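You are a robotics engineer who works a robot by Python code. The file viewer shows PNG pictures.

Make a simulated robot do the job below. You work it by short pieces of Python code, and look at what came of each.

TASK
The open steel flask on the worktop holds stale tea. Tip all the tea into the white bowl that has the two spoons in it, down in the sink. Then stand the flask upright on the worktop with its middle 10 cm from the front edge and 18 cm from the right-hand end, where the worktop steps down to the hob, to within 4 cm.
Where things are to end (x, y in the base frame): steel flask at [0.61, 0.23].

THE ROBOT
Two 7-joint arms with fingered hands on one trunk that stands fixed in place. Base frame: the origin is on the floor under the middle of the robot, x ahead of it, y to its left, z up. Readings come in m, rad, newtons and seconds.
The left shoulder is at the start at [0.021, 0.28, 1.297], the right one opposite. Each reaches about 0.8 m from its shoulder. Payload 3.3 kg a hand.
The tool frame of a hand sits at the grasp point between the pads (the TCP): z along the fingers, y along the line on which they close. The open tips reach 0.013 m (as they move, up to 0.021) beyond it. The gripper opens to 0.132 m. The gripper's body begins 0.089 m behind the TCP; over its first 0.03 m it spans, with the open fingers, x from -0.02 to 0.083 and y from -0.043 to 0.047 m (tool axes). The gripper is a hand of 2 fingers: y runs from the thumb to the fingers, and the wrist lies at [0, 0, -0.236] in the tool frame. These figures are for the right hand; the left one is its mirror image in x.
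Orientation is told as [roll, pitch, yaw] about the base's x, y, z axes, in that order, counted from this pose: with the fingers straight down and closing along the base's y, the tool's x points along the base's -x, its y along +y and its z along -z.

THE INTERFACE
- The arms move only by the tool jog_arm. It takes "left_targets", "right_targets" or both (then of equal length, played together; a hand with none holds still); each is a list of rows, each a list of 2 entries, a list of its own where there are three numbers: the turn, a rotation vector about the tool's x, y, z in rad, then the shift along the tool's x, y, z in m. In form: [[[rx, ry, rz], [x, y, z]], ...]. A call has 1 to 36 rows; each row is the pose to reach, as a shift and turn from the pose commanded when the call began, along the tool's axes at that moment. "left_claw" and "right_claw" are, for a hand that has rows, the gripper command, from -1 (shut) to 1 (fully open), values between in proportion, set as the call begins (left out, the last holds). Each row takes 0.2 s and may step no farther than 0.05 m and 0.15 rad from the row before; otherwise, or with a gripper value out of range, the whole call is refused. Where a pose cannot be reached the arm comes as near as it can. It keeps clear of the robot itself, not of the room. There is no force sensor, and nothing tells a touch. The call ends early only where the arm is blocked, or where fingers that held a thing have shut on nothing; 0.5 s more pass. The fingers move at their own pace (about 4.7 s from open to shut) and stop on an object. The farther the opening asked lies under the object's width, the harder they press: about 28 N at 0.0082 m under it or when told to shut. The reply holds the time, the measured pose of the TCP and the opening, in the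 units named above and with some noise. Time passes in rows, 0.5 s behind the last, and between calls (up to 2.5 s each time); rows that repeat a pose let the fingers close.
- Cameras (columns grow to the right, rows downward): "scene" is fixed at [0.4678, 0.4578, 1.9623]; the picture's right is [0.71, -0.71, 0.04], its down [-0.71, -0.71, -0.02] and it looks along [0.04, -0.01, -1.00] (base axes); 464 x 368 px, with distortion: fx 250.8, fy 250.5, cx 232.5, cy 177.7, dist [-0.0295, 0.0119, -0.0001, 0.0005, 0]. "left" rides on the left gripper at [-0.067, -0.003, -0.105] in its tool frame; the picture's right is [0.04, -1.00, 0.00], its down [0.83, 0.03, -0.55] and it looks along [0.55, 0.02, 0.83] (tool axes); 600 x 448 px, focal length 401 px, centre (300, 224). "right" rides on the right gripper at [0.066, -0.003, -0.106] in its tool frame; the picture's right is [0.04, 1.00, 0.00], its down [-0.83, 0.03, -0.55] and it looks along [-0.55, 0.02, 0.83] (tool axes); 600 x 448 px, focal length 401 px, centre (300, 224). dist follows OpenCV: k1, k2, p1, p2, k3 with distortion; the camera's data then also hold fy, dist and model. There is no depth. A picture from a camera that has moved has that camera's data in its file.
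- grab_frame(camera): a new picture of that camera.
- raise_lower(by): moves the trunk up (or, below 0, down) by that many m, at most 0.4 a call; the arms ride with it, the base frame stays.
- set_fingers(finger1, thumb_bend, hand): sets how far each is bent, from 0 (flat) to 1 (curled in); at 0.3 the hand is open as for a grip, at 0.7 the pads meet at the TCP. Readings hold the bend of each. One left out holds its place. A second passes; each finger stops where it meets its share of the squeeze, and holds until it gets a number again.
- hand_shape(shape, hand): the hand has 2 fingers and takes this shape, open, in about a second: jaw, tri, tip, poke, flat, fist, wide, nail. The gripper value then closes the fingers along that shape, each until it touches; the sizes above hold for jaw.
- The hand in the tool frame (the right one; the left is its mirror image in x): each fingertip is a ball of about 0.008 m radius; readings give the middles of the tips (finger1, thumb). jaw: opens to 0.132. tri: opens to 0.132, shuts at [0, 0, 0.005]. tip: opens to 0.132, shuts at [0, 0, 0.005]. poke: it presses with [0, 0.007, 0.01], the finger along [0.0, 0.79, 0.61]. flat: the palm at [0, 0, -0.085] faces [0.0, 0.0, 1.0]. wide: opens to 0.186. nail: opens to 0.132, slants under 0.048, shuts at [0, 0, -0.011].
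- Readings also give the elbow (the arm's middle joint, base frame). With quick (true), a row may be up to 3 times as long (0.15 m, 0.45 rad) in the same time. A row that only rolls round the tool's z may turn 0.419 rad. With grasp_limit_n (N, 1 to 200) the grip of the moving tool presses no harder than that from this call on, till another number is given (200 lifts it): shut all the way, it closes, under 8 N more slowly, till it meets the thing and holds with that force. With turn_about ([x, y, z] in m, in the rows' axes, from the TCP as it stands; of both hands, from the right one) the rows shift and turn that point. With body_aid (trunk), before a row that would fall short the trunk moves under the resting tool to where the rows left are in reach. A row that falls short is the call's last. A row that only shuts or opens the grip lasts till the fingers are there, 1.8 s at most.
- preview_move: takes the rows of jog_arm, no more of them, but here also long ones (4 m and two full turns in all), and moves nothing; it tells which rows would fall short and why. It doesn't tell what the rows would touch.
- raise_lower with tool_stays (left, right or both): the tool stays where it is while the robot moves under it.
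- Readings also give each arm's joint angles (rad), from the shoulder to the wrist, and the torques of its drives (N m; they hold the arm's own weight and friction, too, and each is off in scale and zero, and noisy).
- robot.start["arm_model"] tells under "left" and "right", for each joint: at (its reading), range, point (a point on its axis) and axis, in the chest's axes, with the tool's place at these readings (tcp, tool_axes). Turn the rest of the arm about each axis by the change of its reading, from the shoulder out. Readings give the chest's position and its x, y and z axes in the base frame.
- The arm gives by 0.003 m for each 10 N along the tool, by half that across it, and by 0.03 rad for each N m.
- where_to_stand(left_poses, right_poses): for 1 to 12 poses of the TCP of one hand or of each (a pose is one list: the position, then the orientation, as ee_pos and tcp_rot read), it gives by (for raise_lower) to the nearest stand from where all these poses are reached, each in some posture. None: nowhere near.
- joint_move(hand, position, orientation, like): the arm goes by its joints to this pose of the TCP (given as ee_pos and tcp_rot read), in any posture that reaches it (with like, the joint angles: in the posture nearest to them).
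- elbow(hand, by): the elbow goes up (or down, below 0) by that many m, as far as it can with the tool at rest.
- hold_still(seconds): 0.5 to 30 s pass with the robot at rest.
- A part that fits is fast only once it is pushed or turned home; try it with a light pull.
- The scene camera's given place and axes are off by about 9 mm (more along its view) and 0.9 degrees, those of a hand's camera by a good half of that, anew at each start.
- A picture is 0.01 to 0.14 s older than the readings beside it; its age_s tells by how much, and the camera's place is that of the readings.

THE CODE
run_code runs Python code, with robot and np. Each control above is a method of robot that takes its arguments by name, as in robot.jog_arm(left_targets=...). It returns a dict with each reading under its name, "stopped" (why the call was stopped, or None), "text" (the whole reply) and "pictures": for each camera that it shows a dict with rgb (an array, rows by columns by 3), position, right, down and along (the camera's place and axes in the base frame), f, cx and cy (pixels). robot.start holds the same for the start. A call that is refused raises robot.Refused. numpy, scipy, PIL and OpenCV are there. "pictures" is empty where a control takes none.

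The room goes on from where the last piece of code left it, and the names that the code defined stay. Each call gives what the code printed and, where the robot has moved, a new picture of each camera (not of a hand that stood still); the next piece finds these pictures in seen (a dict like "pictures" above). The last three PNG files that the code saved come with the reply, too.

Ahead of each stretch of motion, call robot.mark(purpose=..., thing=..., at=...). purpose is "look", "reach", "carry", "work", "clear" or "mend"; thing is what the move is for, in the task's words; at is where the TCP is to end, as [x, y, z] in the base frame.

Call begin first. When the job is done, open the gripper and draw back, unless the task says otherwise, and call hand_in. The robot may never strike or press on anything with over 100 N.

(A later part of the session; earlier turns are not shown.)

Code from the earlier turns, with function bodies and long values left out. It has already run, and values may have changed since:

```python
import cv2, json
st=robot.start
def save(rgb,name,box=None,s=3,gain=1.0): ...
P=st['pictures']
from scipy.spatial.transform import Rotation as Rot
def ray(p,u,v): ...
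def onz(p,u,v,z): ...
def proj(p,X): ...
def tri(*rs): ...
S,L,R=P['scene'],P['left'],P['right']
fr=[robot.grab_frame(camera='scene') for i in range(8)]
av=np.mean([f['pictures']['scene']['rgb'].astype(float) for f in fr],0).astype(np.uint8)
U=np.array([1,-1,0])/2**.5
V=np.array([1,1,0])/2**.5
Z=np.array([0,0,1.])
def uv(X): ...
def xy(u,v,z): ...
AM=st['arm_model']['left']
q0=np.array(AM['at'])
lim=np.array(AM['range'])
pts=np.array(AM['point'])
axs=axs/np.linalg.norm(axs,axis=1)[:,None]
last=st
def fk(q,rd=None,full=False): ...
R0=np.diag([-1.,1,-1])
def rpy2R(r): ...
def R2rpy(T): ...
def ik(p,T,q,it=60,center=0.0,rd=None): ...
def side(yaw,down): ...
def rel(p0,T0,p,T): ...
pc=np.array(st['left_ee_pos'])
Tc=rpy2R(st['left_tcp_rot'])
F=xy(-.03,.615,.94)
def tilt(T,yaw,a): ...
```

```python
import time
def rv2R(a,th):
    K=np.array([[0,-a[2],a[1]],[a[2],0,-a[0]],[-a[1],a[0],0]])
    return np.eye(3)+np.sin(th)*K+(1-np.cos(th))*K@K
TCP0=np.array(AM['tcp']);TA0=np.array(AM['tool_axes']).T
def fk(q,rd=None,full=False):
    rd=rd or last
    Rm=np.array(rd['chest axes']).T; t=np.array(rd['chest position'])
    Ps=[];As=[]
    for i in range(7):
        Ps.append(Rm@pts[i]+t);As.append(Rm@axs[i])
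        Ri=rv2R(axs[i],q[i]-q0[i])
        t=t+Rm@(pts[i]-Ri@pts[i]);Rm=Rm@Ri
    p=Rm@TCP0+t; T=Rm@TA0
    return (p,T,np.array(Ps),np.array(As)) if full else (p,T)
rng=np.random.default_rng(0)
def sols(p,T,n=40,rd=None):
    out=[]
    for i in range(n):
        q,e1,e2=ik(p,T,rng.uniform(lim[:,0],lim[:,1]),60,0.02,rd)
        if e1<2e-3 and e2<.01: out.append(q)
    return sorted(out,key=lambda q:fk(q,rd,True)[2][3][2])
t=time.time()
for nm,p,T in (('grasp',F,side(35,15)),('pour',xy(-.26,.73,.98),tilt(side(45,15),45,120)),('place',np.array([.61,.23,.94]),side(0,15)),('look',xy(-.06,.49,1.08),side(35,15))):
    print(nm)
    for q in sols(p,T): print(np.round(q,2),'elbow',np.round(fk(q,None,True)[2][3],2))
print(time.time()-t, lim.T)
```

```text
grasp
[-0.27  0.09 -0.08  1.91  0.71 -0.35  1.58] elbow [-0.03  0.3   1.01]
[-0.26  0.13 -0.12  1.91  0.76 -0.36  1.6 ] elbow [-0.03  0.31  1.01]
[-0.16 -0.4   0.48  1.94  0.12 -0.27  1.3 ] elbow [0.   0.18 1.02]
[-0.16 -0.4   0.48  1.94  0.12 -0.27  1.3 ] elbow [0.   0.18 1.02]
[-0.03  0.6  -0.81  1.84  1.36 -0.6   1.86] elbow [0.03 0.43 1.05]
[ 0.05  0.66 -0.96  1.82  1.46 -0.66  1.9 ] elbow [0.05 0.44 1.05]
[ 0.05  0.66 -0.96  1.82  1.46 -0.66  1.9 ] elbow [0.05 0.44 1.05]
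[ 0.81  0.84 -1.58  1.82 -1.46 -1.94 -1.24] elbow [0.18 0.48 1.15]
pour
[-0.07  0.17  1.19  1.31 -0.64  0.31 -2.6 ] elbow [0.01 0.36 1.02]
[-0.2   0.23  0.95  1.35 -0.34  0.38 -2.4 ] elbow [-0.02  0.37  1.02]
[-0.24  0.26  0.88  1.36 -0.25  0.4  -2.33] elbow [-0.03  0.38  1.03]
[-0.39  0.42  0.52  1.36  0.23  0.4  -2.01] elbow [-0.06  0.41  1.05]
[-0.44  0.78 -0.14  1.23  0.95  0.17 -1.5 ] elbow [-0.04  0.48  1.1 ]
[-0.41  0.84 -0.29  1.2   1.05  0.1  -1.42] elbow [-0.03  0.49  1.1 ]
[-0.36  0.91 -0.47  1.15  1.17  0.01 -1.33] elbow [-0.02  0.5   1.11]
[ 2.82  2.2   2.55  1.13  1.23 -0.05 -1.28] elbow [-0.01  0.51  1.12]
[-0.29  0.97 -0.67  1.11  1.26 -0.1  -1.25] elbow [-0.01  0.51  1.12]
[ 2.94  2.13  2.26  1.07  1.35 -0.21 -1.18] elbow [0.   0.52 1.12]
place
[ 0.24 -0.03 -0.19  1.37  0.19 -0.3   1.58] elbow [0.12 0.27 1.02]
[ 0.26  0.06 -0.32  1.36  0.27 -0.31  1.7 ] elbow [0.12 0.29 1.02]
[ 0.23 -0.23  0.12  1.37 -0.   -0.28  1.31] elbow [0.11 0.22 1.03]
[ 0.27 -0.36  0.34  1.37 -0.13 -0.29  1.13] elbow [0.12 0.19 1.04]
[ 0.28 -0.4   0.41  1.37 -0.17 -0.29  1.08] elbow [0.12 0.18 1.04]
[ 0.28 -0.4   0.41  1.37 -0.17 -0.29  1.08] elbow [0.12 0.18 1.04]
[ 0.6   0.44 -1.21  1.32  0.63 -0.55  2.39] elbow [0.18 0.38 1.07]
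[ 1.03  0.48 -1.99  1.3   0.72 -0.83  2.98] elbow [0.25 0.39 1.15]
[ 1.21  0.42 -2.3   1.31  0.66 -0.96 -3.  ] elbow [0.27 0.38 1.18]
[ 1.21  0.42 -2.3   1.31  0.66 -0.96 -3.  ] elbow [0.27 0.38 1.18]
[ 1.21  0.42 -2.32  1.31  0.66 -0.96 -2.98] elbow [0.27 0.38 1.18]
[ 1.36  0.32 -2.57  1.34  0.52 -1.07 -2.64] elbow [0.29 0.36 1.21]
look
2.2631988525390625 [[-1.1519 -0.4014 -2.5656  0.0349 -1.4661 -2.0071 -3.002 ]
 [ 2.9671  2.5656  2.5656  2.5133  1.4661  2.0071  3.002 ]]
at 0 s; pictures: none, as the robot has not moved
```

```python
for yaw,down in ((0,15),(-15,15),(10,25)):
  print('=====',yaw,down)
  for nm,p,T in (('look',F+np.array([-.1,0,.1]),side(yaw,down+10)),('pre',F+np.array([-.07,0,.02]),side(yaw,down)),('grasp',F,side(yaw,down)),('prepour',np.array([.32,.66,.97]),side(10,down)),('pour',np.array([.32,.68,.98]),tilt(side(10,down),10,120)),('place',np.array([.61,.23,.94]),side(yaw-15,down))):
    print(nm)
    ss=sols(p,T,30); prev=None
    for q in ss:
        if prev is None or np.abs(q-prev).max()>.25: print(np.round(q,2),'elbow',np.round(fk(q,None,True)[2][3],2)); prev=q
```

```text
===== 0 15
look
[-0.76  0.39  0.94  2.43 -0.82 -0.31  2.6 ] elbow [-0.15  0.41  1.1 ]
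[-1.15  0.69  0.74  2.43 -0.21 -0.31  2.58] elbow [-0.16  0.48  1.19]
[ 1.8   2.28 -2.46  2.43  0.09 -0.31  2.58] elbow [-0.15  0.51  1.24]
[ 1.11  1.9  -2.31  2.43  0.76 -0.31  2.56] elbow [-0.05  0.56  1.31]
[-0.63  1.83 -1.03  2.44  1.38 -0.3   2.55] elbow [0.06 0.57 1.33]
[-0.29  1.8  -1.28  2.44  1.26 -0.3   2.56] elbow [0.04 0.57 1.33]
pre
[-0.38 -0.02  0.98  2.   -0.97 -0.12  1.91] elbow [-0.07  0.3   1.02]
[-0.63  0.22  0.64  2.03 -0.51 -0.03  2.04] elbow [-0.13  0.36  1.06]
[-0.88  0.77  0.11  2.04  0.32 -0.01  2.29] elbow [-0.12  0.49  1.15]
[-0.86  1.04 -0.17  2.03  0.68 -0.06  2.4 ] elbow [-0.08  0.53  1.18]
[ 2.47  1.9   2.56  2.    0.98 -0.12  2.48] elbow [-0.03  0.55  1.2 ]
[ 2.96  1.79  1.91  1.98  1.2  -0.18  2.54] elbow [0.01 0.56 1.21]
[ 0.18  1.36 -1.66  1.97  1.3  -0.21  2.56] elbow [0.03 0.56 1.21]
grasp
[-0.31  0.14  0.67  1.83 -0.67 -0.15  1.87] elbow [-0.04  0.34  1.02]
[-0.52  0.58  0.18  1.86 -0.03 -0.07  2.18] elbow [-0.07  0.45  1.08]
[ 0.94 -0.15  1.88  1.76  1.21 -2.   -1.51] elbow [0.25 0.26 1.12]
[-0.42  1.06 -0.46  1.83  0.61 -0.13  2.48] elbow [-0.02  0.53  1.15]
[ 2.79  2.03  2.56  1.83  0.68 -0.15  2.52] elbow [-0.01  0.53  1.15]
[ 1.17 -0.09  2.24  1.84  0.55 -1.9  -1.21] elbow [0.28 0.28 1.17]
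[ 2.97  1.95  2.26  1.81  0.83 -0.19  2.59] elbow [0.02 0.54 1.17]
[ 0.43  1.25 -1.7   1.78  1.09 -0.3   2.71] elbow [0.07 0.55 1.19]
[ 0.99  1.13 -2.52  1.73  1.37 -0.45  2.83] elbow [0.12 0.54 1.2 ]
prepour
[ 0.05  0.36  1.6   1.31 -1.46 -0.32  1.66] elbow [0.03 0.41 1.04]
[-0.26  0.4   1.24  1.43 -1.08  0.    1.89] elbow [-0.04  0.42  1.05]
[ 0.84  0.4   1.93  1.45  1.01 -2.01 -1.21] elbow [0.21 0.42 1.12]
[ 0.93  0.4   2.05  1.51  0.67 -1.96 -1.  ] elbow [0.22 0.42 1.13]
[-0.78  0.7   0.67  1.56 -0.19  0.28  2.42] elbow [-0.11  0.48  1.13]
[ 1.08  0.46  2.32  1.56 -0.06 -1.92 -0.57] elbow [0.23 0.43 1.16]
[ 1.13  0.52  2.47  1.54 -0.43 -1.94 -0.35] elbow [0.23 0.44 1.17]
[ 0.84  1.43 -2.55  1.33  1.39 -0.26 -2.92] elbow [0.05 0.57 1.24]
[ 0.44  1.48 -2.04  1.36  1.32 -0.18 -2.96] elbow [0.03 0.57 1.24]
[ 0.05  1.48 -1.6   1.37  1.27 -0.14 -2.99] elbow [0.02 0.57 1.24]
pour
[-0.01  0.78 -0.07  0.27  0.81  1.38 -1.06] elbow [0.05 0.49 1.09]
[-0.31  0.82  0.19  0.7   0.3   1.2  -1.53] elbow [-0.01  0.5   1.1 ]
[-0.31  0.82  0.42  0.69 -0.32  1.2  -2.02] elbow [-0.01  0.5   1.11]
[-0.18  0.88  0.42  0.49 -0.69  1.26 -2.35] elbow [0.01 0.51 1.12]
[ 0.63  0.8   2.56  0.63  0.5  -1.94  0.97] elbow [0.11 0.5  1.13]
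[ 0.16  0.95 -0.04  0.04 -0.77  1.55 -2.44] elbow [0.08 0.52 1.13]
place
[ 0.26  0.11 -0.05  1.34 -0.27 -0.26  1.69] elbow [0.12 0.31 1.02]
[ 0.33  0.35 -0.46  1.35 -0.02 -0.22  2.03] elbow [0.13 0.37 1.04]
[ 0.42 -0.36  0.79  1.28 -0.67 -0.51  1.  ] elbow [0.15 0.2  1.05]
[ 0.68  0.61 -1.28  1.33  0.39 -0.3   2.59] elbow [0.19 0.43 1.1 ]
[ 1.03  0.61 -1.96  1.3   0.62 -0.45  2.99] elbow [0.23 0.43 1.16]
[ 1.24  0.51 -2.4   1.27  0.73 -0.6  -3.  ] elbow [0.26 0.41 1.19]
[ 1.41 -0.39  2.57  1.35 -0.15 -1.19 -0.89] elbow [0.29 0.18 1.23]
===== -15 15
look
[ 2.31  2.56 -2.15  2.24 -0.85  0.04  2.54] elbow [-0.14  0.46  1.13]
[ 1.55  2.16 -2.25  2.25  0.07  0.07  2.65] elbow [-0.12  0.54  1.28]
[ 1.29  2.05 -2.18  2.25  0.3   0.07  2.68] elbow [-0.09  0.55  1.31]
[-0.59  1.97 -1.1   2.22  1.28 -0.01  2.79] elbow [0.08 0.56 1.36]
[2.96 1.23 1.8  2.23 1.07 0.01 2.77] elbow [0.04 0.56 1.37]
[-0.27  1.92 -1.29  2.23  1.11  0.01  2.78] elbow [0.05 0.56 1.37]
pre
[-0.89  1.29 -0.26  1.85  0.74  0.21  2.63] elbow [-0.03  0.56  1.22]
[ 0.18  1.45 -1.61  1.8   1.11  0.1   2.75] elbow [0.03 0.57 1.24]
grasp
[-0.49  0.75  0.23  1.68 -0.26  0.23  2.24] elbow [-0.05  0.48  1.1 ]
[ 1.1   0.    2.24  1.69 -0.01 -2.01 -0.76] elbow [0.27 0.3  1.15]
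[-0.1   1.29 -0.94  1.64  0.71  0.15  2.74] elbow [0.03 0.55 1.19]
[ 0.87  1.27 -2.26  1.57  1.11 -0.02  2.95] elbow [0.09 0.55 1.22]
[ 1.04  1.21 -2.52  1.55  1.21 -0.08  3.  ] elbow [0.11 0.55 1.22]
prepour
[ 0.04  0.36  1.6   1.31 -1.45 -0.32  1.67] elbow [0.03 0.41 1.04]
[-0.38  0.44  1.11  1.47 -0.91  0.1   2.  ] elbow [-0.06  0.43  1.06]
[ 0.84  0.4   1.93  1.45  1.01 -2.01 -1.21] elbow [0.21 0.42 1.12]
[ 0.94  0.4   2.06  1.52  0.63 -1.95 -0.98] elbow [0.22 0.42 1.13]
[ 1.1   0.48  2.37  1.56 -0.19 -1.93 -0.5 ] elbow [0.23 0.43 1.16]
[-1.08  1.21  0.06  1.49  0.78  0.15  3.  ] elbow [-0.05  0.55  1.23]
[ 0.84  1.43 -2.55  1.33  1.39 -0.26 -2.91] elbow [0.05 0.57 1.24]
[ 0.55  1.47 -2.18  1.35  1.33 -0.2  -2.95] elbow [0.04 0.57 1.24]
pour
[-0.06  0.79 -0.06  0.34  0.79  1.34 -1.08] elbow [0.04 0.49 1.09]
[-0.34  0.82  0.31  0.73  0.02  1.2  -1.75] elbow [-0.02  0.5   1.11]
[-0.3   0.83  0.43  0.68 -0.35  1.2  -2.05] elbow [-0.01  0.5   1.11]
[-0.21  0.87  0.44  0.54 -0.64  1.25 -2.3 ] elbow [0.01 0.51 1.12]
[ 0.6   0.81  2.55  0.58  0.58 -1.93  0.89] elbow [0.11 0.5  1.13]
place
[ 0.41  0.19  0.13  1.1  -0.73 -0.15  1.63] elbow [0.16 0.34 1.05]
[ 0.43  0.4  -0.31  1.16 -0.45  0.01  1.98] elbow [0.16 0.39 1.06]
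[ 1.02  0.67 -1.89  1.15  0.51 -0.01  2.99] elbow [0.23 0.44 1.16]
[ 1.2   0.58 -2.34  1.1   0.73 -0.15 -3.  ] elbow [0.25 0.42 1.19]
[ 1.24 -0.35  2.11  1.19  0.21 -1.34 -0.9 ] elbow [0.28 0.2  1.19]
[ 1.25  0.53 -2.5   1.08  0.8  -0.21 -2.91] elbow [0.26 0.41 1.19]
===== 10 25
look
pre
[ 0.01 -0.27  1.37  2.19 -1.4  -0.58  1.95] elbow [0.03 0.23 1.01]
[-0.26  1.36 -1.05  2.21  1.12 -0.54  2.42] elbow [0.01 0.56 1.21]
[ 2.96  1.78  2.    2.21  1.15 -0.54  2.42] elbow [0.02 0.56 1.21]
[ 0.19  1.38 -1.57  2.2   1.24 -0.56  2.44] elbow [0.04 0.56 1.22]
[ 0.87  1.32 -2.4   2.19  1.44 -0.59  2.47] elbow [0.08 0.56 1.22]
[ 1.41 -0.02  2.56  2.24  0.   -1.91 -0.94] elbow [0.3  0.29 1.22]
grasp
[-0.43  0.38  0.29  2.03 -0.17 -0.52  2.1 ] elbow [-0.07  0.4   1.04]
[-0.43  0.97 -0.3   2.02  0.45 -0.55  2.42] elbow [-0.03  0.52  1.13]
[ 1.09 -0.22  1.91  1.93  1.45 -1.74 -1.68] elbow [0.27 0.24 1.15]
[-0.31  1.12 -0.56  2.01  0.61 -0.57  2.5 ] elbow [0.   0.54 1.16]
[ 0.32  1.29 -1.42  1.99  0.89 -0.64  2.65] elbow [0.06 0.55 1.2 ]
[ 0.59  1.29 -1.76  1.99  0.97 -0.67  2.69] elbow [0.08 0.55 1.2 ]
[ 0.95  1.25 -2.23  1.98  1.09 -0.71  2.75] elbow [0.1  0.55 1.22]
[ 1.16  1.18 -2.52  1.97  1.19 -0.75  2.8 ] elbow [0.13 0.54 1.23]
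[ 1.47 -0.07  2.56  2.03  0.05 -1.63 -0.98] elbow [0.31 0.28 1.24]
prepour
[-0.5   0.56  1.03  1.59 -0.87 -0.04  2.22] elbow [-0.08  0.46  1.09]
[ 0.94  0.31  1.94  1.64  0.42 -1.88 -0.66] elbow [0.23 0.4  1.13]
[-0.77  0.72  0.82  1.64 -0.47  0.08  2.45] elbow [-0.11  0.49  1.14]
[-0.94  0.84  0.7   1.66 -0.21  0.12  2.6 ] elbow [-0.11  0.51  1.18]
[ 1.16  0.51  2.45  1.58 -0.92 -1.93  0.11] elbow [0.24 0.44 1.18]
[-1.14  1.    0.59  1.66  0.1   0.13  2.77] elbow [-0.1   0.53  1.22]
[ 1.97  2.11 -2.56  1.66  0.15  0.12  2.8 ] elbow [-0.1   0.54  1.22]
[ 0.45  1.66 -1.85  1.57  0.96 -0.09 -3.  ] elbow [0.02 0.57 1.29]
[-1.14  1.76 -0.58  1.51  1.23 -0.26 -2.85] elbow [0.07 0.57 1.29]
[-0.31  1.66 -1.19  1.55  1.05 -0.14 -2.96] elbow [0.03 0.57 1.29]
[-0.67  1.68 -0.89  1.54  1.1  -0.17 -2.93] elbow [0.04 0.57 1.3 ]
[ 2.52  1.46  2.21  1.54  1.09 -0.16 -2.93] elbow [0.04 0.57 1.3 ]
pour
place
[ 0.29  0.05 -0.18  1.46  0.03 -0.6   1.68] elbow [0.13 0.29 1.03]
[ 0.36  0.27 -0.49  1.45  0.11 -0.61  1.99] elbow [0.14 0.34 1.04]
[ 0.46  0.41 -0.74  1.45  0.17 -0.63  2.23] elbow [0.16 0.38 1.06]
[ 0.59  0.51 -1.    1.45  0.22 -0.66  2.45] elbow [0.18 0.4  1.09]
[ 1.01  0.62 -1.69  1.45  0.28 -0.74  2.99] elbow [0.23 0.43 1.16]
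[ 1.45  0.44 -2.43  1.45  0.25 -0.85 -2.62] elbow [0.29 0.39 1.24]
at 0 s; pictures: none, as the robot has not moved
```

```python
FL=np.diag([-1.,-1,1])
def sideb(yaw,down): return side(yaw,down)@FL
qs=np.array(st['left_joint angles'])
CAMP=Tc.T@(L['position']-pc); CAMR=Tc.T@np.array([L['right'],L['down'],L['along']]).T
print(CAMP,CAMR)
def camat(p,T):
    M=T@CAMR
    return dict(position=p+T@CAMP,right=M[:,0],down=M[:,1],along=M[:,2],f=400.6,cx=300,cy=224)
def jpath(qa,qb,n=11,rd=None):
    for s in np.linspace(0,1,n):
        q=qa+(qb-qa)*s; p,T,Ps,_=fk(q,rd,True); c=camat(p,T)
        print('%.1f'%s,'tcp',np.round(uv(p),2),'z',np.round(uv(T[:,2]),2),'f1',np.round(uv(p+.08*T[:,1]),2),'th',np.round(uv(p-.08*T[:,1]),2),'cam',np.round(uv(c['position']),2),'al',np.round(uv(c['along']),2),'flask',np.round(proj(c,xy(-.03,.615,1.0))),np.round(proj(c,xy(-.03,.615,.85))))
for yaw,down,back,z in ((15,20,.12,1.02),(0,20,.12,1.02),(25,15,.11,.97)):
    a=np.array([np.cos(np.radians(yaw)),np.sin(np.radians(yaw)),0])
    p=xy(-.03,.615,z)-back*a
    q,e1,e2=ik(p,sideb(yaw,down),np.array([-.7,.6,0,2.2,.3,-.3,-1.]),100,0.0)
    print(yaw,down,q,e1,e2)
    jpath(qs,q)
```

```text
[-0.0663 -0.0035 -0.1043] [[ 0.0401  0.8322  0.5531]
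 [-0.9992  0.0316  0.0247]
 [ 0.0031 -0.5537  0.8328]]
15 20 [-0.9665  0.4686  0.0963  2.5133  0.456  -0.4807 -1.2252] 0.009088446960507264 0.019295159105794685
0.0 tcp [-0.11  0.56  1.14] z [-0.  0. -1.] f1 [-0.17  0.62  1.14] th [-0.05  0.51  1.14] cam [-0.06  0.61  1.24] al [-0.41 -0.37 -0.83] flask [ 337. -109.] [323. -82.]
0.1 tcp [-0.08  0.55  1.08] z [ 0.17 -0.08 -0.98] f1 [-0.14  0.6   1.06] th [-0.02  0.49  1.09] cam [-0.05  0.6   1.18] al [-0.24 -0.47 -0.85] flask [234. -92.] [227. -55.]
0.2 tcp [-0.05  0.52  1.03] z [ 0.35 -0.15 -0.92] f1 [-0.11  0.56  1.  ] th [0.01 0.48 1.06] cam [-0.05  0.59  1.14] al [-0.03 -0.58 -0.82] flask [  72. -147.] [ 99. -60.]
0.3 tcp [-0.01  0.49  1.01] z [ 0.54 -0.18 -0.82] f1 [-0.07  0.51  0.96] th [0.05 0.46 1.05] cam [-0.04  0.57  1.1 ] al [ 0.22 -0.66 -0.72] flask [-328. -533.] [ -97. -146.]
0.4 tcp [0.02 0.46 1.  ] z [ 0.7  -0.16 -0.69] f1 [-0.04  0.47  0.94] th [0.07 0.46 1.05] cam [-0.04  0.55  1.07] al [ 0.47 -0.68 -0.57] flask [5824. 9178.] [-486. -482.]
0.5 tcp [0.04 0.45 1.  ] z [ 0.84 -0.07 -0.54] f1 [0.   0.44 0.94] th [0.09 0.47 1.07] cam [-0.04  0.53  1.05] al [ 0.71 -0.61 -0.36] flask [ 537. 1676.] [-1768. -2227.]
0.6 tcp [0.05 0.46 1.01] z [ 0.91  0.08 -0.41] f1 [0.03 0.42 0.95] th [0.08 0.49 1.08] cam [-0.06  0.51  1.03] al [ 0.89 -0.43 -0.13] flask [-410. 2653.] [-24305. -50846.]
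0.7 tcp [0.05 0.47 1.02] z [ 0.91  0.28 -0.31] f1 [0.04 0.41 0.97] th [0.05 0.53 1.08] cam [-0.08  0.49  1.02] al [ 0.99 -0.15  0.07] flask [ 1493. -1535.] [ -686. -5752.]
0.8 tcp [0.02 0.49 1.03] z [ 0.83  0.49 -0.26] f1 [0.04 0.43 0.99] th [-0.01  0.55  1.07] cam [-0.1   0.47  1.01] al [0.96 0.2  0.22] flask [ 691. -179.] [  369. -1146.]
0.9 tcp [-0.03  0.51  1.03] z [ 0.67  0.68 -0.28] f1 [0.02 0.45 1.  ] th [-0.08  0.57  1.05] cam [-0.13  0.44  0.99] al [0.79 0.55 0.27] flask [458.  66.] [ 369. -386.]
1.0 tcp [-0.09  0.51  1.01] z [ 0.46  0.81 -0.36] f1 [-0.02  0.47  1.01] th [-0.16  0.55  1.01] cam [-0.16  0.41  0.99] al [0.51 0.83 0.22] flask [293. 156.] [ 279. -139.]
0 20 [-1.1519  0.5656  0.5965  2.3525 -0.0668 -0.1214 -0.7673] 0.00012336478672523993 0.0003175648765832728
0.0 tcp [-0.11  0.56  1.14] z [-0.  0. -1.] f1 [-0.17  0.62  1.14] th [-0.05  0.51  1.14] cam [-0.06  0.61  1.24] al [-0.41 -0.37 -0.83] flask [ 337. -109.] [323. -82.]
0.1 tcp [-0.08  0.54  1.09] z [ 0.14 -0.1  -0.98] f1 [-0.14  0.59  1.07] th [-0.02  0.49  1.1 ] cam [-0.05  0.6   1.19] al [-0.24 -0.51 -0.83] flask [ 235. -111.] [226. -76.]
0.2 tcp [-0.05  0.51  1.05] z [ 0.3  -0.19 -0.93] f1 [-0.12  0.55  1.02] th [0.01 0.48 1.07] cam [-0.05  0.59  1.14] al [-0.04 -0.63 -0.78] flask [  98. -202.] [ 109. -116.]
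0.3 tcp [-0.02  0.49  1.02] z [ 0.46 -0.24 -0.85] f1 [-0.09  0.51  0.98] th [0.04 0.47 1.06] cam [-0.05  0.57  1.1 ] al [ 0.19 -0.72 -0.67] flask [-144. -610.] [ -48. -254.]
0.4 tcp [0.   0.47 1.01] z [ 0.61 -0.25 -0.75] f1 [-0.06  0.46  0.96] th [0.06 0.47 1.06] cam [-0.05  0.56  1.07] al [ 0.43 -0.74 -0.52] flask [-1820. -7142.] [-287. -645.]
0.5 tcp [0.02 0.46 1.  ] z [ 0.75 -0.19 -0.64] f1 [-0.04  0.43  0.95] th [0.07 0.49 1.06] cam [-0.07  0.54  1.05] al [ 0.66 -0.68 -0.33] flask [-190. 3364.] [ -627. -1791.]
0.6 tcp [0.02 0.46 1.01] z [ 0.85 -0.08 -0.53] f1 [-0.01  0.41  0.96] th [0.06 0.51 1.06] cam [-0.08  0.52  1.03] al [ 0.85 -0.52 -0.14] flask [ 26504. -38392.] [ -373. -3387.]
0.7 tcp [0.01 0.47 1.01] z [ 0.9   0.08 -0.43] f1 [-0.    0.41  0.97] th [0.03 0.54 1.05] cam [-0.11  0.51  1.01] al [ 0.96 -0.26  0.03] flask [1189. -512.] [  430. -1822.]
0.8 tcp [-0.01  0.49  1.02] z [ 0.89  0.27 -0.37] f1 [-0.    0.42  0.99] th [-0.02  0.57  1.05] cam [-0.13  0.49  1.  ] al [0.99 0.05 0.15] flask [688. -17.] [ 505. -707.]
0.9 tcp [-0.05  0.51  1.02] z [ 0.81  0.48 -0.34] f1 [-0.02  0.44  1.  ] th [-0.09  0.58  1.03] cam [-0.17  0.47  0.99] al [0.9  0.37 0.22] flask [464. 108.] [ 410. -307.]
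1.0 tcp [-0.11  0.53  1.02] z [ 0.66  0.66 -0.34] f1 [-0.06  0.47  1.02] th [-0.17  0.59  1.02] cam [-0.2   0.45  0.99] al [0.7  0.67 0.24] flask [301. 138.] [ 290. -168.]
25 15 [-0.7284  0.1605 -0.1346  2.2924  0.6328 -0.256  -1.531 ] 1.109635671795486e-07 4.803292774991346e-07
0.0 tcp [-0.11  0.56  1.14] z [-0.  0. -1.] f1 [-0.17  0.62  1.14] th [-0.05  0.51  1.14] cam [-0.06  0.61  1.24] al [-0.41 -0.37 -0.83] flask [ 337. -109.] [323. -82.]
0.1 tcp [-0.08  0.55  1.08] z [ 0.21 -0.1  -0.97] f1 [-0.14  0.6   1.06] th [-0.02  0.5   1.1 ] cam [-0.06  0.61  1.19] al [-0.2  -0.49 -0.85] flask [225. -73.] [212. -40.]
0.2 tcp [-0.04  0.52  1.04] z [ 0.43 -0.17 -0.89] f1 [-0.1   0.57  1.  ] th [0.02 0.48 1.07] cam [-0.05  0.6   1.14] al [ 0.05 -0.59 -0.8 ] flask [ 66. -91.] [ 72. -26.]
0.3 tcp [-0.    0.5   1.01] z [ 0.64 -0.19 -0.74] f1 [-0.06  0.53  0.96] th [0.05 0.47 1.07] cam [-0.04  0.58  1.1 ] al [ 0.31 -0.66 -0.68] flask [-284. -311.] [-149.  -76.]
0.4 tcp [0.03 0.48 1.01] z [ 0.81 -0.14 -0.56] f1 [-0.01  0.49  0.94] th [0.08 0.48 1.07] cam [-0.04  0.56  1.07] al [ 0.57 -0.66 -0.48] flask [-8476. -9695.] [-660. -354.]
0.5 tcp [0.06 0.48 1.01] z [ 0.93 -0.02 -0.38] f1 [0.03 0.46 0.94] th [0.09 0.49 1.08] cam [-0.04  0.54  1.04] al [ 0.79 -0.56 -0.24] flask [ 754. 1639.] [-4287. -3322.]
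0.6 tcp [0.07 0.48 1.02] z [ 0.96  0.17 -0.21] f1 [0.06 0.45 0.95] th [0.08 0.52 1.09] cam [-0.05  0.53  1.02] al [ 0.93 -0.36  0.02] flask [-213. 2575.] [2838. 3524.]
0.7 tcp [0.06 0.5  1.03] z [ 0.91  0.4  -0.1 ] f1 [0.07 0.45 0.96] th [0.04 0.55 1.09] cam [-0.06  0.51  1.  ] al [ 0.97 -0.06  0.24] flask [ 1282. -1306.] [2241. 6041.]
0.8 tcp [0.03 0.52 1.02] z [ 0.78  0.63 -0.07] f1 [0.07 0.46 0.98] th [-0.01  0.57  1.07] cam [-0.08  0.48  0.98] al [0.88 0.29 0.39] flask [ 651. -133.] [  207. -2026.]
0.9 tcp [-0.01  0.52  1.  ] z [ 0.57  0.81 -0.13] f1 [0.05 0.48 0.98] th [-0.08  0.57  1.02] cam [-0.1   0.44  0.95] al [0.66 0.63 0.41] flask [450. 103.] [ 360. -442.]
1.0 tcp [-0.07  0.51  0.97] z [ 0.33  0.91 -0.26] f1 [0.01 0.48 0.97] th [-0.14  0.54  0.97] cam [-0.11  0.4   0.93] al [0.35 0.88 0.32] flask [304. 208.] [292. -96.]
at 0 s; pictures: none, as the robot has not moved
```

```python
from scipy.optimize import minimize
# spheres of the left hand in its tool frame
HS=np.array([[0,.074,.005,.012],[0,-.075,.005,.012],[0,.07,-.03,.016],[0,-.07,-.03,.016],[0,.05,-.07,.02],[0,-.05,-.07,.02],[0,0,-.12,.048],[-.067,0,-.105,.028],[-.04,0,-.15,.025],[0,0,-.18,.05],[0,0,-.236,.06]])
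def hand_pts(p,T): return p+HS[:,:3]@T.T
M_UV=np.array([U,V,Z])
def clear(p,T,ftop=1.10,fc=(-.03,.615)):
    X=hand_pts(p,T)@M_UV.T; r=HS[:,3]
    d=np.hypot(np.maximum(np.hypot(X[:,0]-fc[0],X[:,1]-fc[1])-.035,0),np.maximum(X[:,2]-ftop,0))-r
    return d.min(),(0.70-X[:,1]-r).min(),(X[:,2]-r-.85).min()
a=np.array([np.cos(np.radians(20)),np.sin(np.radians(20)),0])
qe,_,_=ik(xy(-.03,.615,.98)-.10*a,sideb(20,18),np.array([-.7,.6,0,2.2,.3,-.3,-1.]),100)
print(qe)
must=[xy(-.03,.615,1.06),xy(-.03,.615,.85),xy(-.325,.78,.76),xy(-.2,.78,1.05)]
def cost(qm,show=False):
    c=0;path=[qs+(qm-qs)*s for s in np.linspace(0,1,6)]+[qm+(qe-qm)*s for s in np.linspace(0,1,12)[1:]]
    PT=[fk(q) for q in path]
    ln=sum(np.linalg.norm(PT[i+1][0]-PT[i][0]) for i in range(len(PT)-1))
    jl=np.linalg.norm(qm-qs)+np.linalg.norm(qe-qm)
    cl=np.array([clear(*x) for x in PT])
    c=3*ln+jl+3000*(np.maximum(.045-cl[1:-1],0)**2).sum()
    cam=camat(*fk(qm))
    px=[]
    for X in must:
        d=X-cam['position'];al=d@cam['along']
        ax_,ay_=np.arctan2(d@cam['right'],al),np.arctan2(d@cam['down'],al)
        c+=100*(max(abs(ax_)-.58,0)**2+max(abs(ay_)-.42,0)**2);px.append(proj(cam,X))
    if show: print('len',ln,'joint',jl,'direct',np.linalg.norm(qe-qs),'clear',cl.min(0),np.round(px))
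    return c
best=[]
for k in range(5):
    x0=np.clip(qs+(qe-qs)*.2+rng.normal(0,.2,7),lim[:,0]+.1,lim[:,1]-.1)
    r=minimize(cost,x0,bounds=list(zip(lim[:,0]+.08,lim[:,1]-.08)),method='L-BFGS-B',options=dict(maxiter=60))
    best.append((r.fun,r.x));print(r.fun,r.x)
qm=min(best,key=lambda b:b[0])[1];cost(qm,True)
jpath(qs,qm,4);jpath(qm,qe,9)
```

```text
[-0.7676  0.3183 -0.0487  2.3542  0.543  -0.3981 -1.3865]
9.89908324000134 [-0.404   2.2778  1.8083  2.4333 -1.3861  0.8359 -2.2162]
9.931053130161152 [-0.4743  2.2288  1.6309  2.4333 -1.3861  0.6688 -2.3283]
9.93105313053686 [-0.4743  2.2288  1.6309  2.4333 -1.3861  0.6688 -2.3283]
16.32526230518288 [ 0.6371  2.274  -0.5228  2.4333 -1.0397 -0.2231 -1.6818]
9.931053130071817 [-0.4743  2.2288  1.6309  2.4333 -1.3861  0.6688 -2.3283]
len 0.9070502756070598 joint 5.504308570042138 direct 3.101787233305571 clear [0.0226 0.0597 0.0707] [[111. 276.]
 [202. 246.]
 [173. 392.]
 [ 32. 415.]]
0.0 tcp [-0.11  0.56  1.14] z [-0.  0. -1.] f1 [-0.17  0.62  1.14] th [-0.05  0.51  1.14] cam [-0.06  0.61  1.24] al [-0.41 -0.37 -0.83] flask [ 337. -109.] [323. -82.]
0.3 tcp [-0.    0.47  1.2 ] z [ 0.15 -0.02 -0.99] f1 [-0.03  0.54  1.19] th [0.03 0.4  1.21] cam [0.04 0.5  1.31] al [-0.38 -0.22 -0.9 ] flask [73. 68.] [137.  56.]
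0.7 tcp [0.03 0.38 1.26] z [ 0.29  0.04 -0.96] f1 [0.03 0.46 1.26] th [0.04 0.3  1.26] cam [0.07 0.38 1.38] al [-0.29  0.   -0.96] flask [ 63. 190.] [129. 167.]
1.0 tcp [0.03 0.32 1.31] z [ 0.48  0.15 -0.86] f1 [0.03 0.4  1.33] th [0.02 0.25 1.29] cam [0.03 0.29 1.43] al [-0.08  0.26 -0.96] flask [145. 265.] [202. 246.]
0.0 tcp [0.03 0.32 1.31] z [ 0.48  0.15 -0.86] f1 [0.03 0.4  1.33] th [0.02 0.25 1.29] cam [0.03 0.29 1.43] al [-0.08  0.26 -0.96] flask [145. 265.] [202. 246.]
0.1 tcp [0.05 0.34 1.3 ] z [ 0.62 -0.05 -0.78] f1 [0.05 0.42 1.29] th [0.06 0.26 1.31] cam [0.04 0.35 1.42] al [ 0.08 -0.06 -1.  ] flask [ 11. 328.] [ 83. 309.]
0.2 tcp [0.08 0.37 1.3 ] z [ 0.78 -0.18 -0.6 ] f1 [0.07 0.44 1.26] th [0.09 0.3  1.33] cam [0.04 0.41 1.4 ] al [ 0.3  -0.36 -0.88] flask [-243.  400.] [-123.  377.]
0.4 tcp [0.09 0.4  1.29] z [ 0.92 -0.2  -0.35] f1 [0.08 0.45 1.23] th [0.1  0.35 1.35] cam [0.02 0.47 1.37] al [ 0.56 -0.56 -0.61] flask [-972.  490.] [-625.  457.]
0.5 tcp [0.09 0.46 1.28] z [ 0.99 -0.06 -0.08] f1 [0.08 0.48 1.21] th [0.09 0.43 1.36] cam [-0.01  0.52  1.31] al [ 0.78 -0.58 -0.23] flask [-30649.    509.] [-4581.   556.]
0.6 tcp [0.06 0.51 1.25] z [0.97 0.21 0.1 ] f1 [0.07 0.5  1.17] th [0.05 0.53 1.33] cam [-0.05  0.56  1.23] al [ 0.92 -0.36  0.16] flask [2544. 1000.] [2608.  766.]
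0.8 tcp [0.02 0.56 1.19] z [0.84 0.53 0.13] f1 [0.05 0.52 1.12] th [-0.01  0.6   1.25] cam [-0.09  0.55  1.13] al [0.9  0.04 0.43] flask [264334. 311274.] [1672. 1362.]
0.9 tcp [-0.03  0.57  1.09] z [ 0.63  0.78 -0.02] f1 [0.03 0.52 1.06] th [-0.09  0.62  1.12] cam [-0.12  0.51  1.03] al [0.72 0.5  0.48] flask [ 244. -162.] [ -683. -2390.]
1.0 tcp [-0.07  0.52  0.98] z [ 0.4   0.86 -0.31] f1 [0.   0.49 0.98] th [-0.14  0.56  0.98] cam [-0.13  0.42  0.95] al [0.43 0.86 0.27] flask [303. 206.] [ 292. -111.]
at 0 s; pictures: none, as the robot has not moved
```

```python
res={}
for nm,must in (('none',[]),('flask',[xy(-.03,.615,1.03),xy(-.03,.615,.85)])):
    best=[]
    for k in range(5):
        x0=np.clip(qs+(qe-qs)*(.15+.1*k)+rng.normal(0,.2,7),lim[:,0]+.1,lim[:,1]-.1)
        r=minimize(cost,x0,bounds=list(zip(lim[:,0]+.08,lim[:,1]-.08)),method='L-BFGS-B',options=dict(maxiter=60))
        best.append((r.fun,r.x));print(r.fun,r.x)
    qm=min(best,key=lambda b:b[0])[1];cost(qm,True);res[nm]=qm
    jpath(qs,qm,4);jpath(qm,qe,8)
```

```text
7.766957705528303 [-0.7054  1.5727 -0.6346  2.3864 -0.5757  0.1148 -1.5878]
5.916244000364021 [-1.0435  0.7041  0.8427  2.4333 -0.2331  0.4062 -2.0591]
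7.7653741559047305 [-0.6817  1.7046 -0.8139  2.382  -0.3118  0.1359 -1.5437]
7.762891416528436 [-0.7026  1.6039 -0.6725  2.3858 -0.5155  0.1189 -1.5788]
7.670987008220639 [-1.0719  0.4107 -0.6787  2.4333  0.026   0.5889 -1.5255]
len 0.6474249762442077 joint 3.919515549145616 direct 3.101787233305571 clear [0.0418 0.0597 0.0707] []
0.0 tcp [-0.11  0.56  1.14] z [-0.  0. -1.] f1 [-0.17  0.62  1.14] th [-0.05  0.51  1.14] cam [-0.06  0.61  1.24] al [-0.41 -0.37 -0.83] flask [ 337. -109.] [323. -82.]
0.3 tcp [-0.    0.45  1.06] z [ 0.5  -0.38 -0.78] f1 [-0.05  0.49  1.01] th [0.04 0.4  1.11] cam [-0.01  0.53  1.15] al [ 0.02 -0.7  -0.71] flask [-1009.  -328.] [-336.  -80.]
0.7 tcp [0.05 0.41 1.11] z [ 0.9  -0.31 -0.3 ] f1 [0.03 0.42 1.03] th [0.07 0.39 1.19] cam [-0.02  0.5   1.15] al [ 0.55 -0.77 -0.32] flask [1872.  896.] [-24764.  -6332.]
1.0 tcp [-0.02  0.46  1.19] z [0.98 0.2  0.08] f1 [-0.01  0.46  1.11] th [-0.02  0.46  1.27] cam [-0.13  0.51  1.18] al [ 0.92 -0.38  0.07] flask [-1551. -1113.] [-4207. -1517.]
0.0 tcp [-0.02  0.46  1.19] z [0.98 0.2  0.08] f1 [-0.01  0.46  1.11] th [-0.02  0.46  1.27] cam [-0.13  0.51  1.18] al [ 0.92 -0.38  0.07] flask [-1551. -1113.] [-4207. -1517.]
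0.1 tcp [-0.02  0.49  1.17] z [0.93 0.36 0.11] f1 [-0.01  0.48  1.1 ] th [-0.04  0.51  1.25] cam [-0.14  0.51  1.15] al [ 0.96 -0.21  0.21] flask [-777. -782.] [-4449. -2290.]
0.3 tcp [-0.04  0.52  1.16] z [0.85 0.51 0.12] f1 [-0.01  0.49  1.09] th [-0.06  0.54  1.23] cam [-0.15  0.52  1.12] al [ 0.95 -0.02  0.32] flask [-308. -519.] [-3379. -2439.]
0.4 tcp [-0.05  0.54  1.13] z [0.76 0.64 0.09] f1 [-0.01  0.5   1.07] th [-0.09  0.57  1.19] cam [-0.16  0.51  1.08] al [0.9  0.18 0.41] flask [ -23. -310.] [-1765. -1846.]
0.6 tcp [-0.06  0.55  1.1 ] z [0.66 0.75 0.03] f1 [-0.01  0.51  1.05] th [-0.11  0.59  1.15] cam [-0.16  0.5   1.05] al [0.81 0.38 0.45] flask [ 145. -142.] [ -662. -1162.]
0.7 tcp [-0.07  0.55  1.06] z [ 0.56  0.83 -0.06] f1 [-0.01  0.51  1.03] th [-0.13  0.59  1.1 ] cam [-0.16  0.48  1.01] al [0.69 0.57 0.44] flask [241.  -6.] [ -95. -665.]
0.9 tcp [-0.07  0.54  1.02] z [ 0.47  0.86 -0.18] f1 [-0.01  0.5   1.01] th [-0.14  0.58  1.04] cam [-0.14  0.45  0.98] al [0.56 0.73 0.38] flask [288. 108.] [ 173. -335.]
1.0 tcp [-0.07  0.52  0.98] z [ 0.4   0.86 -0.31] f1 [0.   0.49 0.98] th [-0.14  0.56  0.98] cam [-0.13  0.42  0.95] al [0.43 0.86 0.27] flask [303. 206.] [ 292. -111.]
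16.681281590784884 [-1.0719  0.6107 -2.4856  2.373  -1.3861  1.9271  1.8637]
40.40756914782066 [2.3562 1.3626 2.4856 1.2981 1.348  1.3067 1.2719]
14.074497423740375 [ 1.8482 -0.3214 -0.1498  2.4333  1.3861  1.3031 -0.7732]
7.749140217253344 [-0.7199  2.0523 -1.1427  2.1907  0.9391  0.0265 -0.747 ]
7.584254852622488 [-1.0554  0.579   1.1302  1.8384 -1.3808  0.5949 -0.4734]
len 0.5351266330493887 joint 5.715016559984301 direct 3.101787233305571 clear [0.0381 0.0597 0.0432] [[327. 362.]
 [452. 217.]]
0.0 tcp [-0.11  0.56  1.14] z [-0.  0. -1.] f1 [-0.17  0.62  1.14] th [-0.05  0.51  1.14] cam [-0.06  0.61  1.24] al [-0.41 -0.37 -0.83] flask [ 337. -109.] [323. -82.]
0.3 tcp [-0.07  0.49  1.05] z [ 0.37 -0.36 -0.86] f1 [-0.14  0.48  1.02] th [0.   0.5  1.08] cam [-0.1   0.59  1.12] al [ 0.27 -0.81 -0.52] flask [ 474. -595.] [ 215. -471.]
0.7 tcp [-0.1   0.45  1.01] z [ 0.72 -0.35 -0.59] f1 [-0.13  0.38  1.01] th [-0.06  0.53  1.01] cam [-0.21  0.51  1.02] al [ 0.9  -0.44 -0.05] flask [916. 169.] [ 877. -326.]
1.0 tcp [-0.21  0.41  0.98] z [ 0.87  0.01 -0.5 ] f1 [-0.17  0.36  1.03] th [-0.24  0.46  0.92] cam [-0.32  0.36  0.99] al [ 0.89  0.44 -0.11] flask [349. 337.] [452. 217.]
0.0 tcp [-0.21  0.41  0.98] z [ 0.87  0.01 -0.5 ] f1 [-0.17  0.36  1.03] th [-0.24  0.46  0.92] cam [-0.32  0.36  0.99] al [ 0.89  0.44 -0.11] flask [349. 337.] [452. 217.]
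0.1 tcp [-0.17  0.44  0.95] z [ 0.85  0.13 -0.5 ] f1 [-0.14  0.38  0.99] th [-0.2   0.5   0.91] cam [-0.28  0.39  0.95] al [ 0.9   0.44 -0.02] flask [370. 335.] [456. 175.]
0.3 tcp [-0.13  0.47  0.94] z [ 0.84  0.27 -0.47] f1 [-0.1   0.4   0.96] th [-0.17  0.53  0.91] cam [-0.24  0.41  0.93] al [0.88 0.46 0.08] flask [391. 320.] [455. 117.]
0.4 tcp [-0.1   0.49  0.94] z [ 0.81  0.42 -0.4 ] f1 [-0.06  0.42  0.95] th [-0.14  0.56  0.93] cam [-0.21  0.43  0.92] al [0.85 0.51 0.17] flask [404. 291.] [442.  43.]
0.6 tcp [-0.07  0.51  0.95] z [ 0.75  0.57 -0.33] f1 [-0.03  0.45  0.95] th [-0.12  0.57  0.95] cam [-0.17  0.44  0.92] al [0.78 0.57 0.25] flask [401. 253.] [414. -44.]
0.7 tcp [-0.06  0.53  0.97] z [ 0.66  0.7  -0.27] f1 [-0.    0.47  0.97] th [-0.12  0.58  0.97] cam [-0.15  0.44  0.93] al [0.69 0.66 0.31] flask [378. 217.] [ 371. -124.]
0.9 tcp [-0.06  0.53  0.98] z [ 0.53  0.81 -0.26] f1 [0.   0.49 0.98] th [-0.13  0.58  0.98] cam [-0.13  0.44  0.94] al [0.56 0.76 0.32] flask [342. 197.] [ 324. -156.]
1.0 tcp [-0.07  0.52  0.98] z [ 0.4   0.86 -0.31] f1 [0.   0.49 0.98] th [-0.14  0.56  0.98] cam [-0.13  0.42  0.95] al [0.43 0.86 0.27] flask [303. 206.] [ 292. -111.]
at 0 s; pictures: none, as the robot has not moved
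```

```python
out=[]
for yaw in (-20,-10,0,10):
  for down in (20,28):
    for back in (.13,.16,.19):
      for z in (.98,1.02):
        a=np.array([np.cos(np.radians(yaw)),np.sin(np.radians(yaw)),0])
        p=xy(-.03,.615,z)-back*a;T=sideb(yaw,down)
        for seed in ([-.5,.1,1,2.2,-1,0,-1],[-.8,.4,.7,2.2,-.5,0,-1],[-1,.8,.2,2.2,.2,0,-.8],[-.8,1.4,-.5,2.2,.8,0,-.6],[-.5,1.9,-1.1,2.2,.9,0,-.6]):
            q,e1,e2=ik(p,T,np.array(seed,float),50)
            if e1>1e-3 or e2>.01: continue
            mg=np.minimum(q-lim[:,0],lim[:,1]-q).min()
            PT=[fk(qs+(q-qs)*s) for s in np.linspace(0,1,21)]
            cl=np.array([clear(*x) for x in PT]).min(0)
            ln=sum(np.linalg.norm(PT[i+1][0]-PT[i][0]) for i in range(len(PT)-1))
            out.append((yaw,down,back,z,q,mg,cl,ln,np.linalg.norm(q-qs)))
for o in sorted(out,key=lambda o:-o[6][0])[:70]:
    if o[5]>.05: print(o[:4],np.round(o[4],2),'mg %.2f'%o[5],np.round(o[6],3),'len %.2f jl %.2f'%o[7:])
```

```text
(-10, 28, 0.16, 1.02) [-0.46  1.88 -1.42  2.21  1.37  0.05 -0.41] mg 0.09 [0.011 0.046 0.08 ] len 0.27 jl 3.66
(0, 28, 0.16, 0.98) [-0.48  1.61 -1.32  2.32  1.39 -0.17 -0.69] mg 0.08 [0.008 0.051 0.064] len 0.31 jl 3.58
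(0, 20, 0.19, 1.02) [-0.8  -0.04  1.23  2.36 -1.03  0.11 -0.87] mg 0.15 [0.008 0.06  0.115] len 0.35 jl 3.24
(0, 28, 0.13, 1.02) [-0.42  1.77 -1.29  2.44  1.34 -0.25 -0.64] mg 0.07 [0.007 0.053 0.083] len 0.31 jl 3.57
(-10, 28, 0.19, 0.98) [-0.51  1.71 -1.42  2.07  1.41  0.08 -0.43] mg 0.05 [0.006 0.04  0.058] len 0.29 jl 3.69
(0, 28, 0.19, 0.98) [-0.79  0.01  1.16  2.33 -1.06 -0.04 -0.88] mg 0.18 [0.003 0.06  0.092] len 0.34 jl 3.20
(0, 28, 0.16, 1.02) [-0.75  0.15  1.18  2.46 -1.09 -0.14 -0.62] mg 0.05 [0.    0.06  0.132] len 0.32 jl 3.29
(0, 20, 0.19, 0.98) [-0.76 -0.07  1.15  2.22 -1.02  0.11 -1.05] mg 0.29 [0.    0.06  0.075] len 0.34 jl 3.13
(0, 20, 0.16, 1.02) [-0.72  0.02  1.17  2.37 -1.02 -0.   -0.84] mg 0.15 [-0.003  0.06   0.115] len 0.33 jl 3.21
(10, 20, 0.16, 0.98) [-0.66 -0.31  1.04  2.38 -0.9  -0.16 -1.13] mg 0.09 [-0.003  0.06   0.075] len 0.36 jl 3.31
(-10, 28, 0.19, 1.02) [-0.84  0.3   1.3   2.21 -1.17  0.17 -0.76] mg 0.30 [-0.005  0.06   0.132] len 0.32 jl 3.06
(-10, 20, 0.19, 1.02) [-0.8   0.22  1.26  2.11 -1.12  0.29 -0.91] mg 0.34 [-0.006  0.06   0.115] len 0.32 jl 2.99
(0, 28, 0.13, 0.98) [-0.44  1.63 -1.21  2.3   1.26 -0.26 -0.63] mg 0.20 [-0.007  0.047  0.069] len 0.28 jl 3.50
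(10, 20, 0.19, 0.98) [-1.05 -0.09  0.64  2.39 -0.37 -0.04 -1.14] mg 0.10 [-0.007  0.06   0.075] len 0.42 jl 3.17
(-10, 28, 0.16, 0.98) [-0.48  1.74 -1.33  2.09  1.3   0.02 -0.42] mg 0.17 [-0.007  0.039  0.064] len 0.27 jl 3.58
(0, 20, 0.16, 1.02) [-1.06  0.23  0.85  2.37 -0.49  0.01 -0.82] mg 0.10 [-0.009  0.06   0.106] len 0.38 jl 3.09
(0, 20, 0.19, 0.98) [-1.08  0.15  0.79  2.24 -0.48  0.16 -0.98] mg 0.07 [-0.009  0.06   0.075] len 0.38 jl 3.01
(0, 28, 0.13, 1.02) [-1.    0.43  0.87  2.44 -0.58 -0.26 -0.6 ] mg 0.08 [-0.009  0.06   0.106] len 0.34 jl 3.14
(-10, 28, 0.13, 1.02) [-0.43  1.9  -1.3   2.22  1.25 -0.03 -0.37] mg 0.21 [-0.009  0.043  0.086] len 0.24 jl 3.57
(0, 20, 0.13, 1.02) [-0.96  0.3   0.81  2.36 -0.5  -0.09 -0.8 ] mg 0.16 [-0.01   0.06   0.108] len 0.36 jl 3.04
(-20, 20, 0.19, 1.02) [-0.8   0.5   1.23  1.81 -1.21  0.47 -1.05] mg 0.25 [-0.01   0.057  0.115] len 0.29 jl 2.68
(10, 20, 0.16, 0.98) [-0.95 -0.03  0.62  2.38 -0.36 -0.15 -1.12] mg 0.13 [-0.01   0.06   0.075] len 0.40 jl 3.13
(0, 20, 0.13, 0.98) [-0.45  1.49 -1.22  2.19  1.37 -0.13 -0.69] mg 0.10 [-0.011  0.045  0.067] len 0.29 jl 3.53
(-20, 20, 0.13, 1.02) [-0.64  0.52  1.13  1.88 -1.19  0.29 -0.95] mg 0.28 [-0.011  0.05   0.115] len 0.25 jl 2.67
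(-10, 20, 0.16, 1.02) [-0.73  0.26  1.21  2.13 -1.11  0.19 -0.87] mg 0.35 [-0.012  0.06   0.115] len 0.30 jl 2.97
(0, 28, 0.16, 0.98) [-0.71  0.07  1.1   2.33 -1.06 -0.15 -0.84] mg 0.19 [-0.012  0.06   0.092] len 0.32 jl 3.17
(-10, 20, 0.19, 0.98) [-1.08  0.38  0.88  2.02 -0.58  0.38 -0.94] mg 0.07 [-0.012  0.06   0.075] len 0.36 jl 2.82
(-10, 20, 0.16, 1.02) [-1.07  0.42  0.96  2.16 -0.59  0.26 -0.79] mg 0.08 [-0.012  0.06   0.115] len 0.35 jl 2.92
(0, 28, 0.16, 0.98) [-1.03  0.3   0.8   2.33 -0.53 -0.13 -0.81] mg 0.12 [-0.012  0.06   0.091] len 0.36 jl 3.05
(-20, 20, 0.13, 0.98) [-0.61  0.49  1.04  1.75 -1.17  0.3  -1.1 ] mg 0.30 [-0.012  0.041  0.075] len 0.26 jl 2.57
(-20, 20, 0.16, 0.98) [-0.69  0.49  1.09  1.72 -1.18  0.38 -1.14] mg 0.28 [-0.012  0.044  0.075] len 0.28 jl 2.57
(-20, 20, 0.16, 1.02) [-0.72  0.5   1.18  1.85 -1.2   0.38 -0.99] mg 0.27 [-0.012  0.056  0.115] len 0.27 jl 2.68
(-20, 20, 0.16, 1.02) [-1.06  0.63  0.99  1.91 -0.69  0.51 -0.84] mg 0.09 [-0.012  0.06   0.115] len 0.32 jl 2.70
(-20, 20, 0.19, 0.98) [-0.77  0.49  1.13  1.68 -1.2   0.46 -1.19] mg 0.27 [-0.012  0.046  0.075] len 0.29 jl 2.57
(-20, 20, 0.19, 0.98) [-1.06  0.62  0.9   1.75 -0.68  0.62 -0.99] mg 0.09 [-0.012  0.055  0.075] len 0.34 jl 2.59
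at 0 s; pictures: none, as the robot has not moved
```

```python
a=np.array([np.cos(np.radians(8)),np.sin(np.radians(8)),0])
qe,e1,e2=ik(xy(-.03,.615,.98)-.125*a,sideb(8,20),np.array([-.8,.4,.5,2.2,-.2,-.1,-1.]),100);print(qe,e1,e2)
must=[xy(-.03,.615,1.05),xy(-.03,.615,.85)]
best=[]
for k in range(5):
    x0=qs+(qe-qs)*(.05*k);x0[6]=-.8
    r=minimize(cost,x0,bounds=list(zip(np.maximum(lim[:,0]+.08,x0-.7),np.minimum(lim[:,1]-.08,x0+.7))),method='L-BFGS-B',options=dict(maxiter=60))
    best.append((r.fun,r.x));print(r.fun,r.x)
qm=min(best,key=lambda b:b[0])[1];cost(qm,True)
jpath(qs,qm,4);jpath(qm,qe,9)
```

```text
[-0.9373  0.2334  0.4727  2.3329 -0.1519 -0.22   -1.0453] 2.302587976558257e-11 1.0057701216946218e-10
11.172130335683171 [ 0.4154  2.1958 -0.2237  2.0885 -1.3309  0.6782 -1.0773]
10.581259829198721 [ 0.3833  2.4856  0.8395  2.4333 -0.6846  0.5732 -1.5   ]
8.266763238829279 [-0.1142  2.2684 -0.3638  1.6244 -1.3861  1.0854 -0.9863]
8.266763238859086 [-0.1142  2.2684 -0.3638  1.6244 -1.3861  1.0854 -0.9863]
8.266763238808739 [-0.1142  2.2684 -0.3638  1.6244 -1.3861  1.0854 -0.9863]
len 0.7544416330755176 joint 4.751214314065127 direct 3.00660758083785 clear [0.0263 0.0427 0.0593] [[565. 407.]
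 [566. 223.]]
0.0 tcp [-0.11  0.56  1.14] z [-0.  0. -1.] f1 [-0.17  0.62  1.14] th [-0.05  0.51  1.14] cam [-0.06  0.61  1.24] al [-0.41 -0.37 -0.83] flask [ 337. -109.] [323. -82.]
0.3 tcp [-0.17  0.55  1.14] z [-0.03 -0.16 -0.99] f1 [-0.25  0.55  1.14] th [-0.09  0.54  1.13] cam [-0.16  0.63  1.23] al [-0.07 -0.68 -0.73] flask [ 630. -137.] [ 505. -142.]
0.7 tcp [-0.22  0.52  1.14] z [ 0.01 -0.32 -0.95] f1 [-0.28  0.47  1.16] th [-0.16  0.57  1.12] cam [-0.26  0.6   1.22] al [ 0.36 -0.67 -0.65] flask [724. 135.] [631.  22.]
1.0 tcp [-0.24  0.49  1.15] z [ 0.11 -0.45 -0.89] f1 [-0.25  0.42  1.18] th [-0.24  0.56  1.11] cam [-0.32  0.54  1.23] al [ 0.64 -0.41 -0.65] flask [566. 347.] [566. 223.]
0.0 tcp [-0.24  0.49  1.15] z [ 0.11 -0.45 -0.89] f1 [-0.25  0.42  1.18] th [-0.24  0.56  1.11] cam [-0.32  0.54  1.23] al [ 0.64 -0.41 -0.65] flask [566. 347.] [566. 223.]
0.1 tcp [-0.21  0.47  1.06] z [ 0.17 -0.53 -0.83] f1 [-0.24  0.4   1.09] th [-0.18  0.53  1.02] cam [-0.29  0.54  1.12] al [ 0.64 -0.58 -0.5 ] flask [763. 414.] [730. 186.]
0.2 tcp [-0.15  0.43  0.99] z [ 0.3  -0.56 -0.77] f1 [-0.2   0.37  1.02] th [-0.11  0.5   0.96] cam [-0.24  0.51  1.03] al [ 0.68 -0.65 -0.34] flask [1217.  566.] [1027.   64.]
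0.4 tcp [-0.09  0.4   0.95] z [ 0.5  -0.53 -0.68] f1 [-0.13  0.34  0.97] th [-0.04  0.46  0.93] cam [-0.18  0.48  0.97] al [ 0.77 -0.62 -0.17] flask [3221. 1254.] [1985. -360.]
0.5 tcp [-0.02  0.38  0.94] z [ 0.72 -0.42 -0.56] f1 [-0.06  0.31  0.95] th [0.01 0.45 0.94] cam [-0.13  0.44  0.94] al [ 0.87 -0.49 -0.01] flask [17842.  5657.] [15060. -6261.]
0.6 tcp [0.02 0.39 0.95] z [ 0.88 -0.19 -0.43] f1 [0.   0.32 0.95] th [0.04 0.47 0.96] cam [-0.1   0.43  0.94] al [ 0.96 -0.26  0.14] flask [3352.  901.] [14659. -7416.]
0.8 tcp [0.03 0.43 0.97] z [ 0.94  0.12 -0.33] f1 [0.03 0.35 0.97] th [0.02 0.51 0.97] cam [-0.09  0.42  0.94] al [0.97 0.07 0.25] flask [1138.  311.] [1617. -722.]
0.9 tcp [-0.02  0.48  0.98] z [ 0.83  0.47 -0.3 ] f1 [0.02 0.41 0.98] th [-0.05  0.55  0.98] cam [-0.12  0.43  0.95] al [0.86 0.44 0.28] flask [585. 213.] [ 645. -222.]
1.0 tcp [-0.11  0.52  0.98] z [ 0.57  0.75 -0.34] f1 [-0.04  0.47  0.98] th [-0.17  0.56  0.98] cam [-0.18  0.42  0.95] al [0.6  0.76 0.23] flask [304. 204.] [294. -71.]
at 0 s; pictures: none, as the robot has not moved
```

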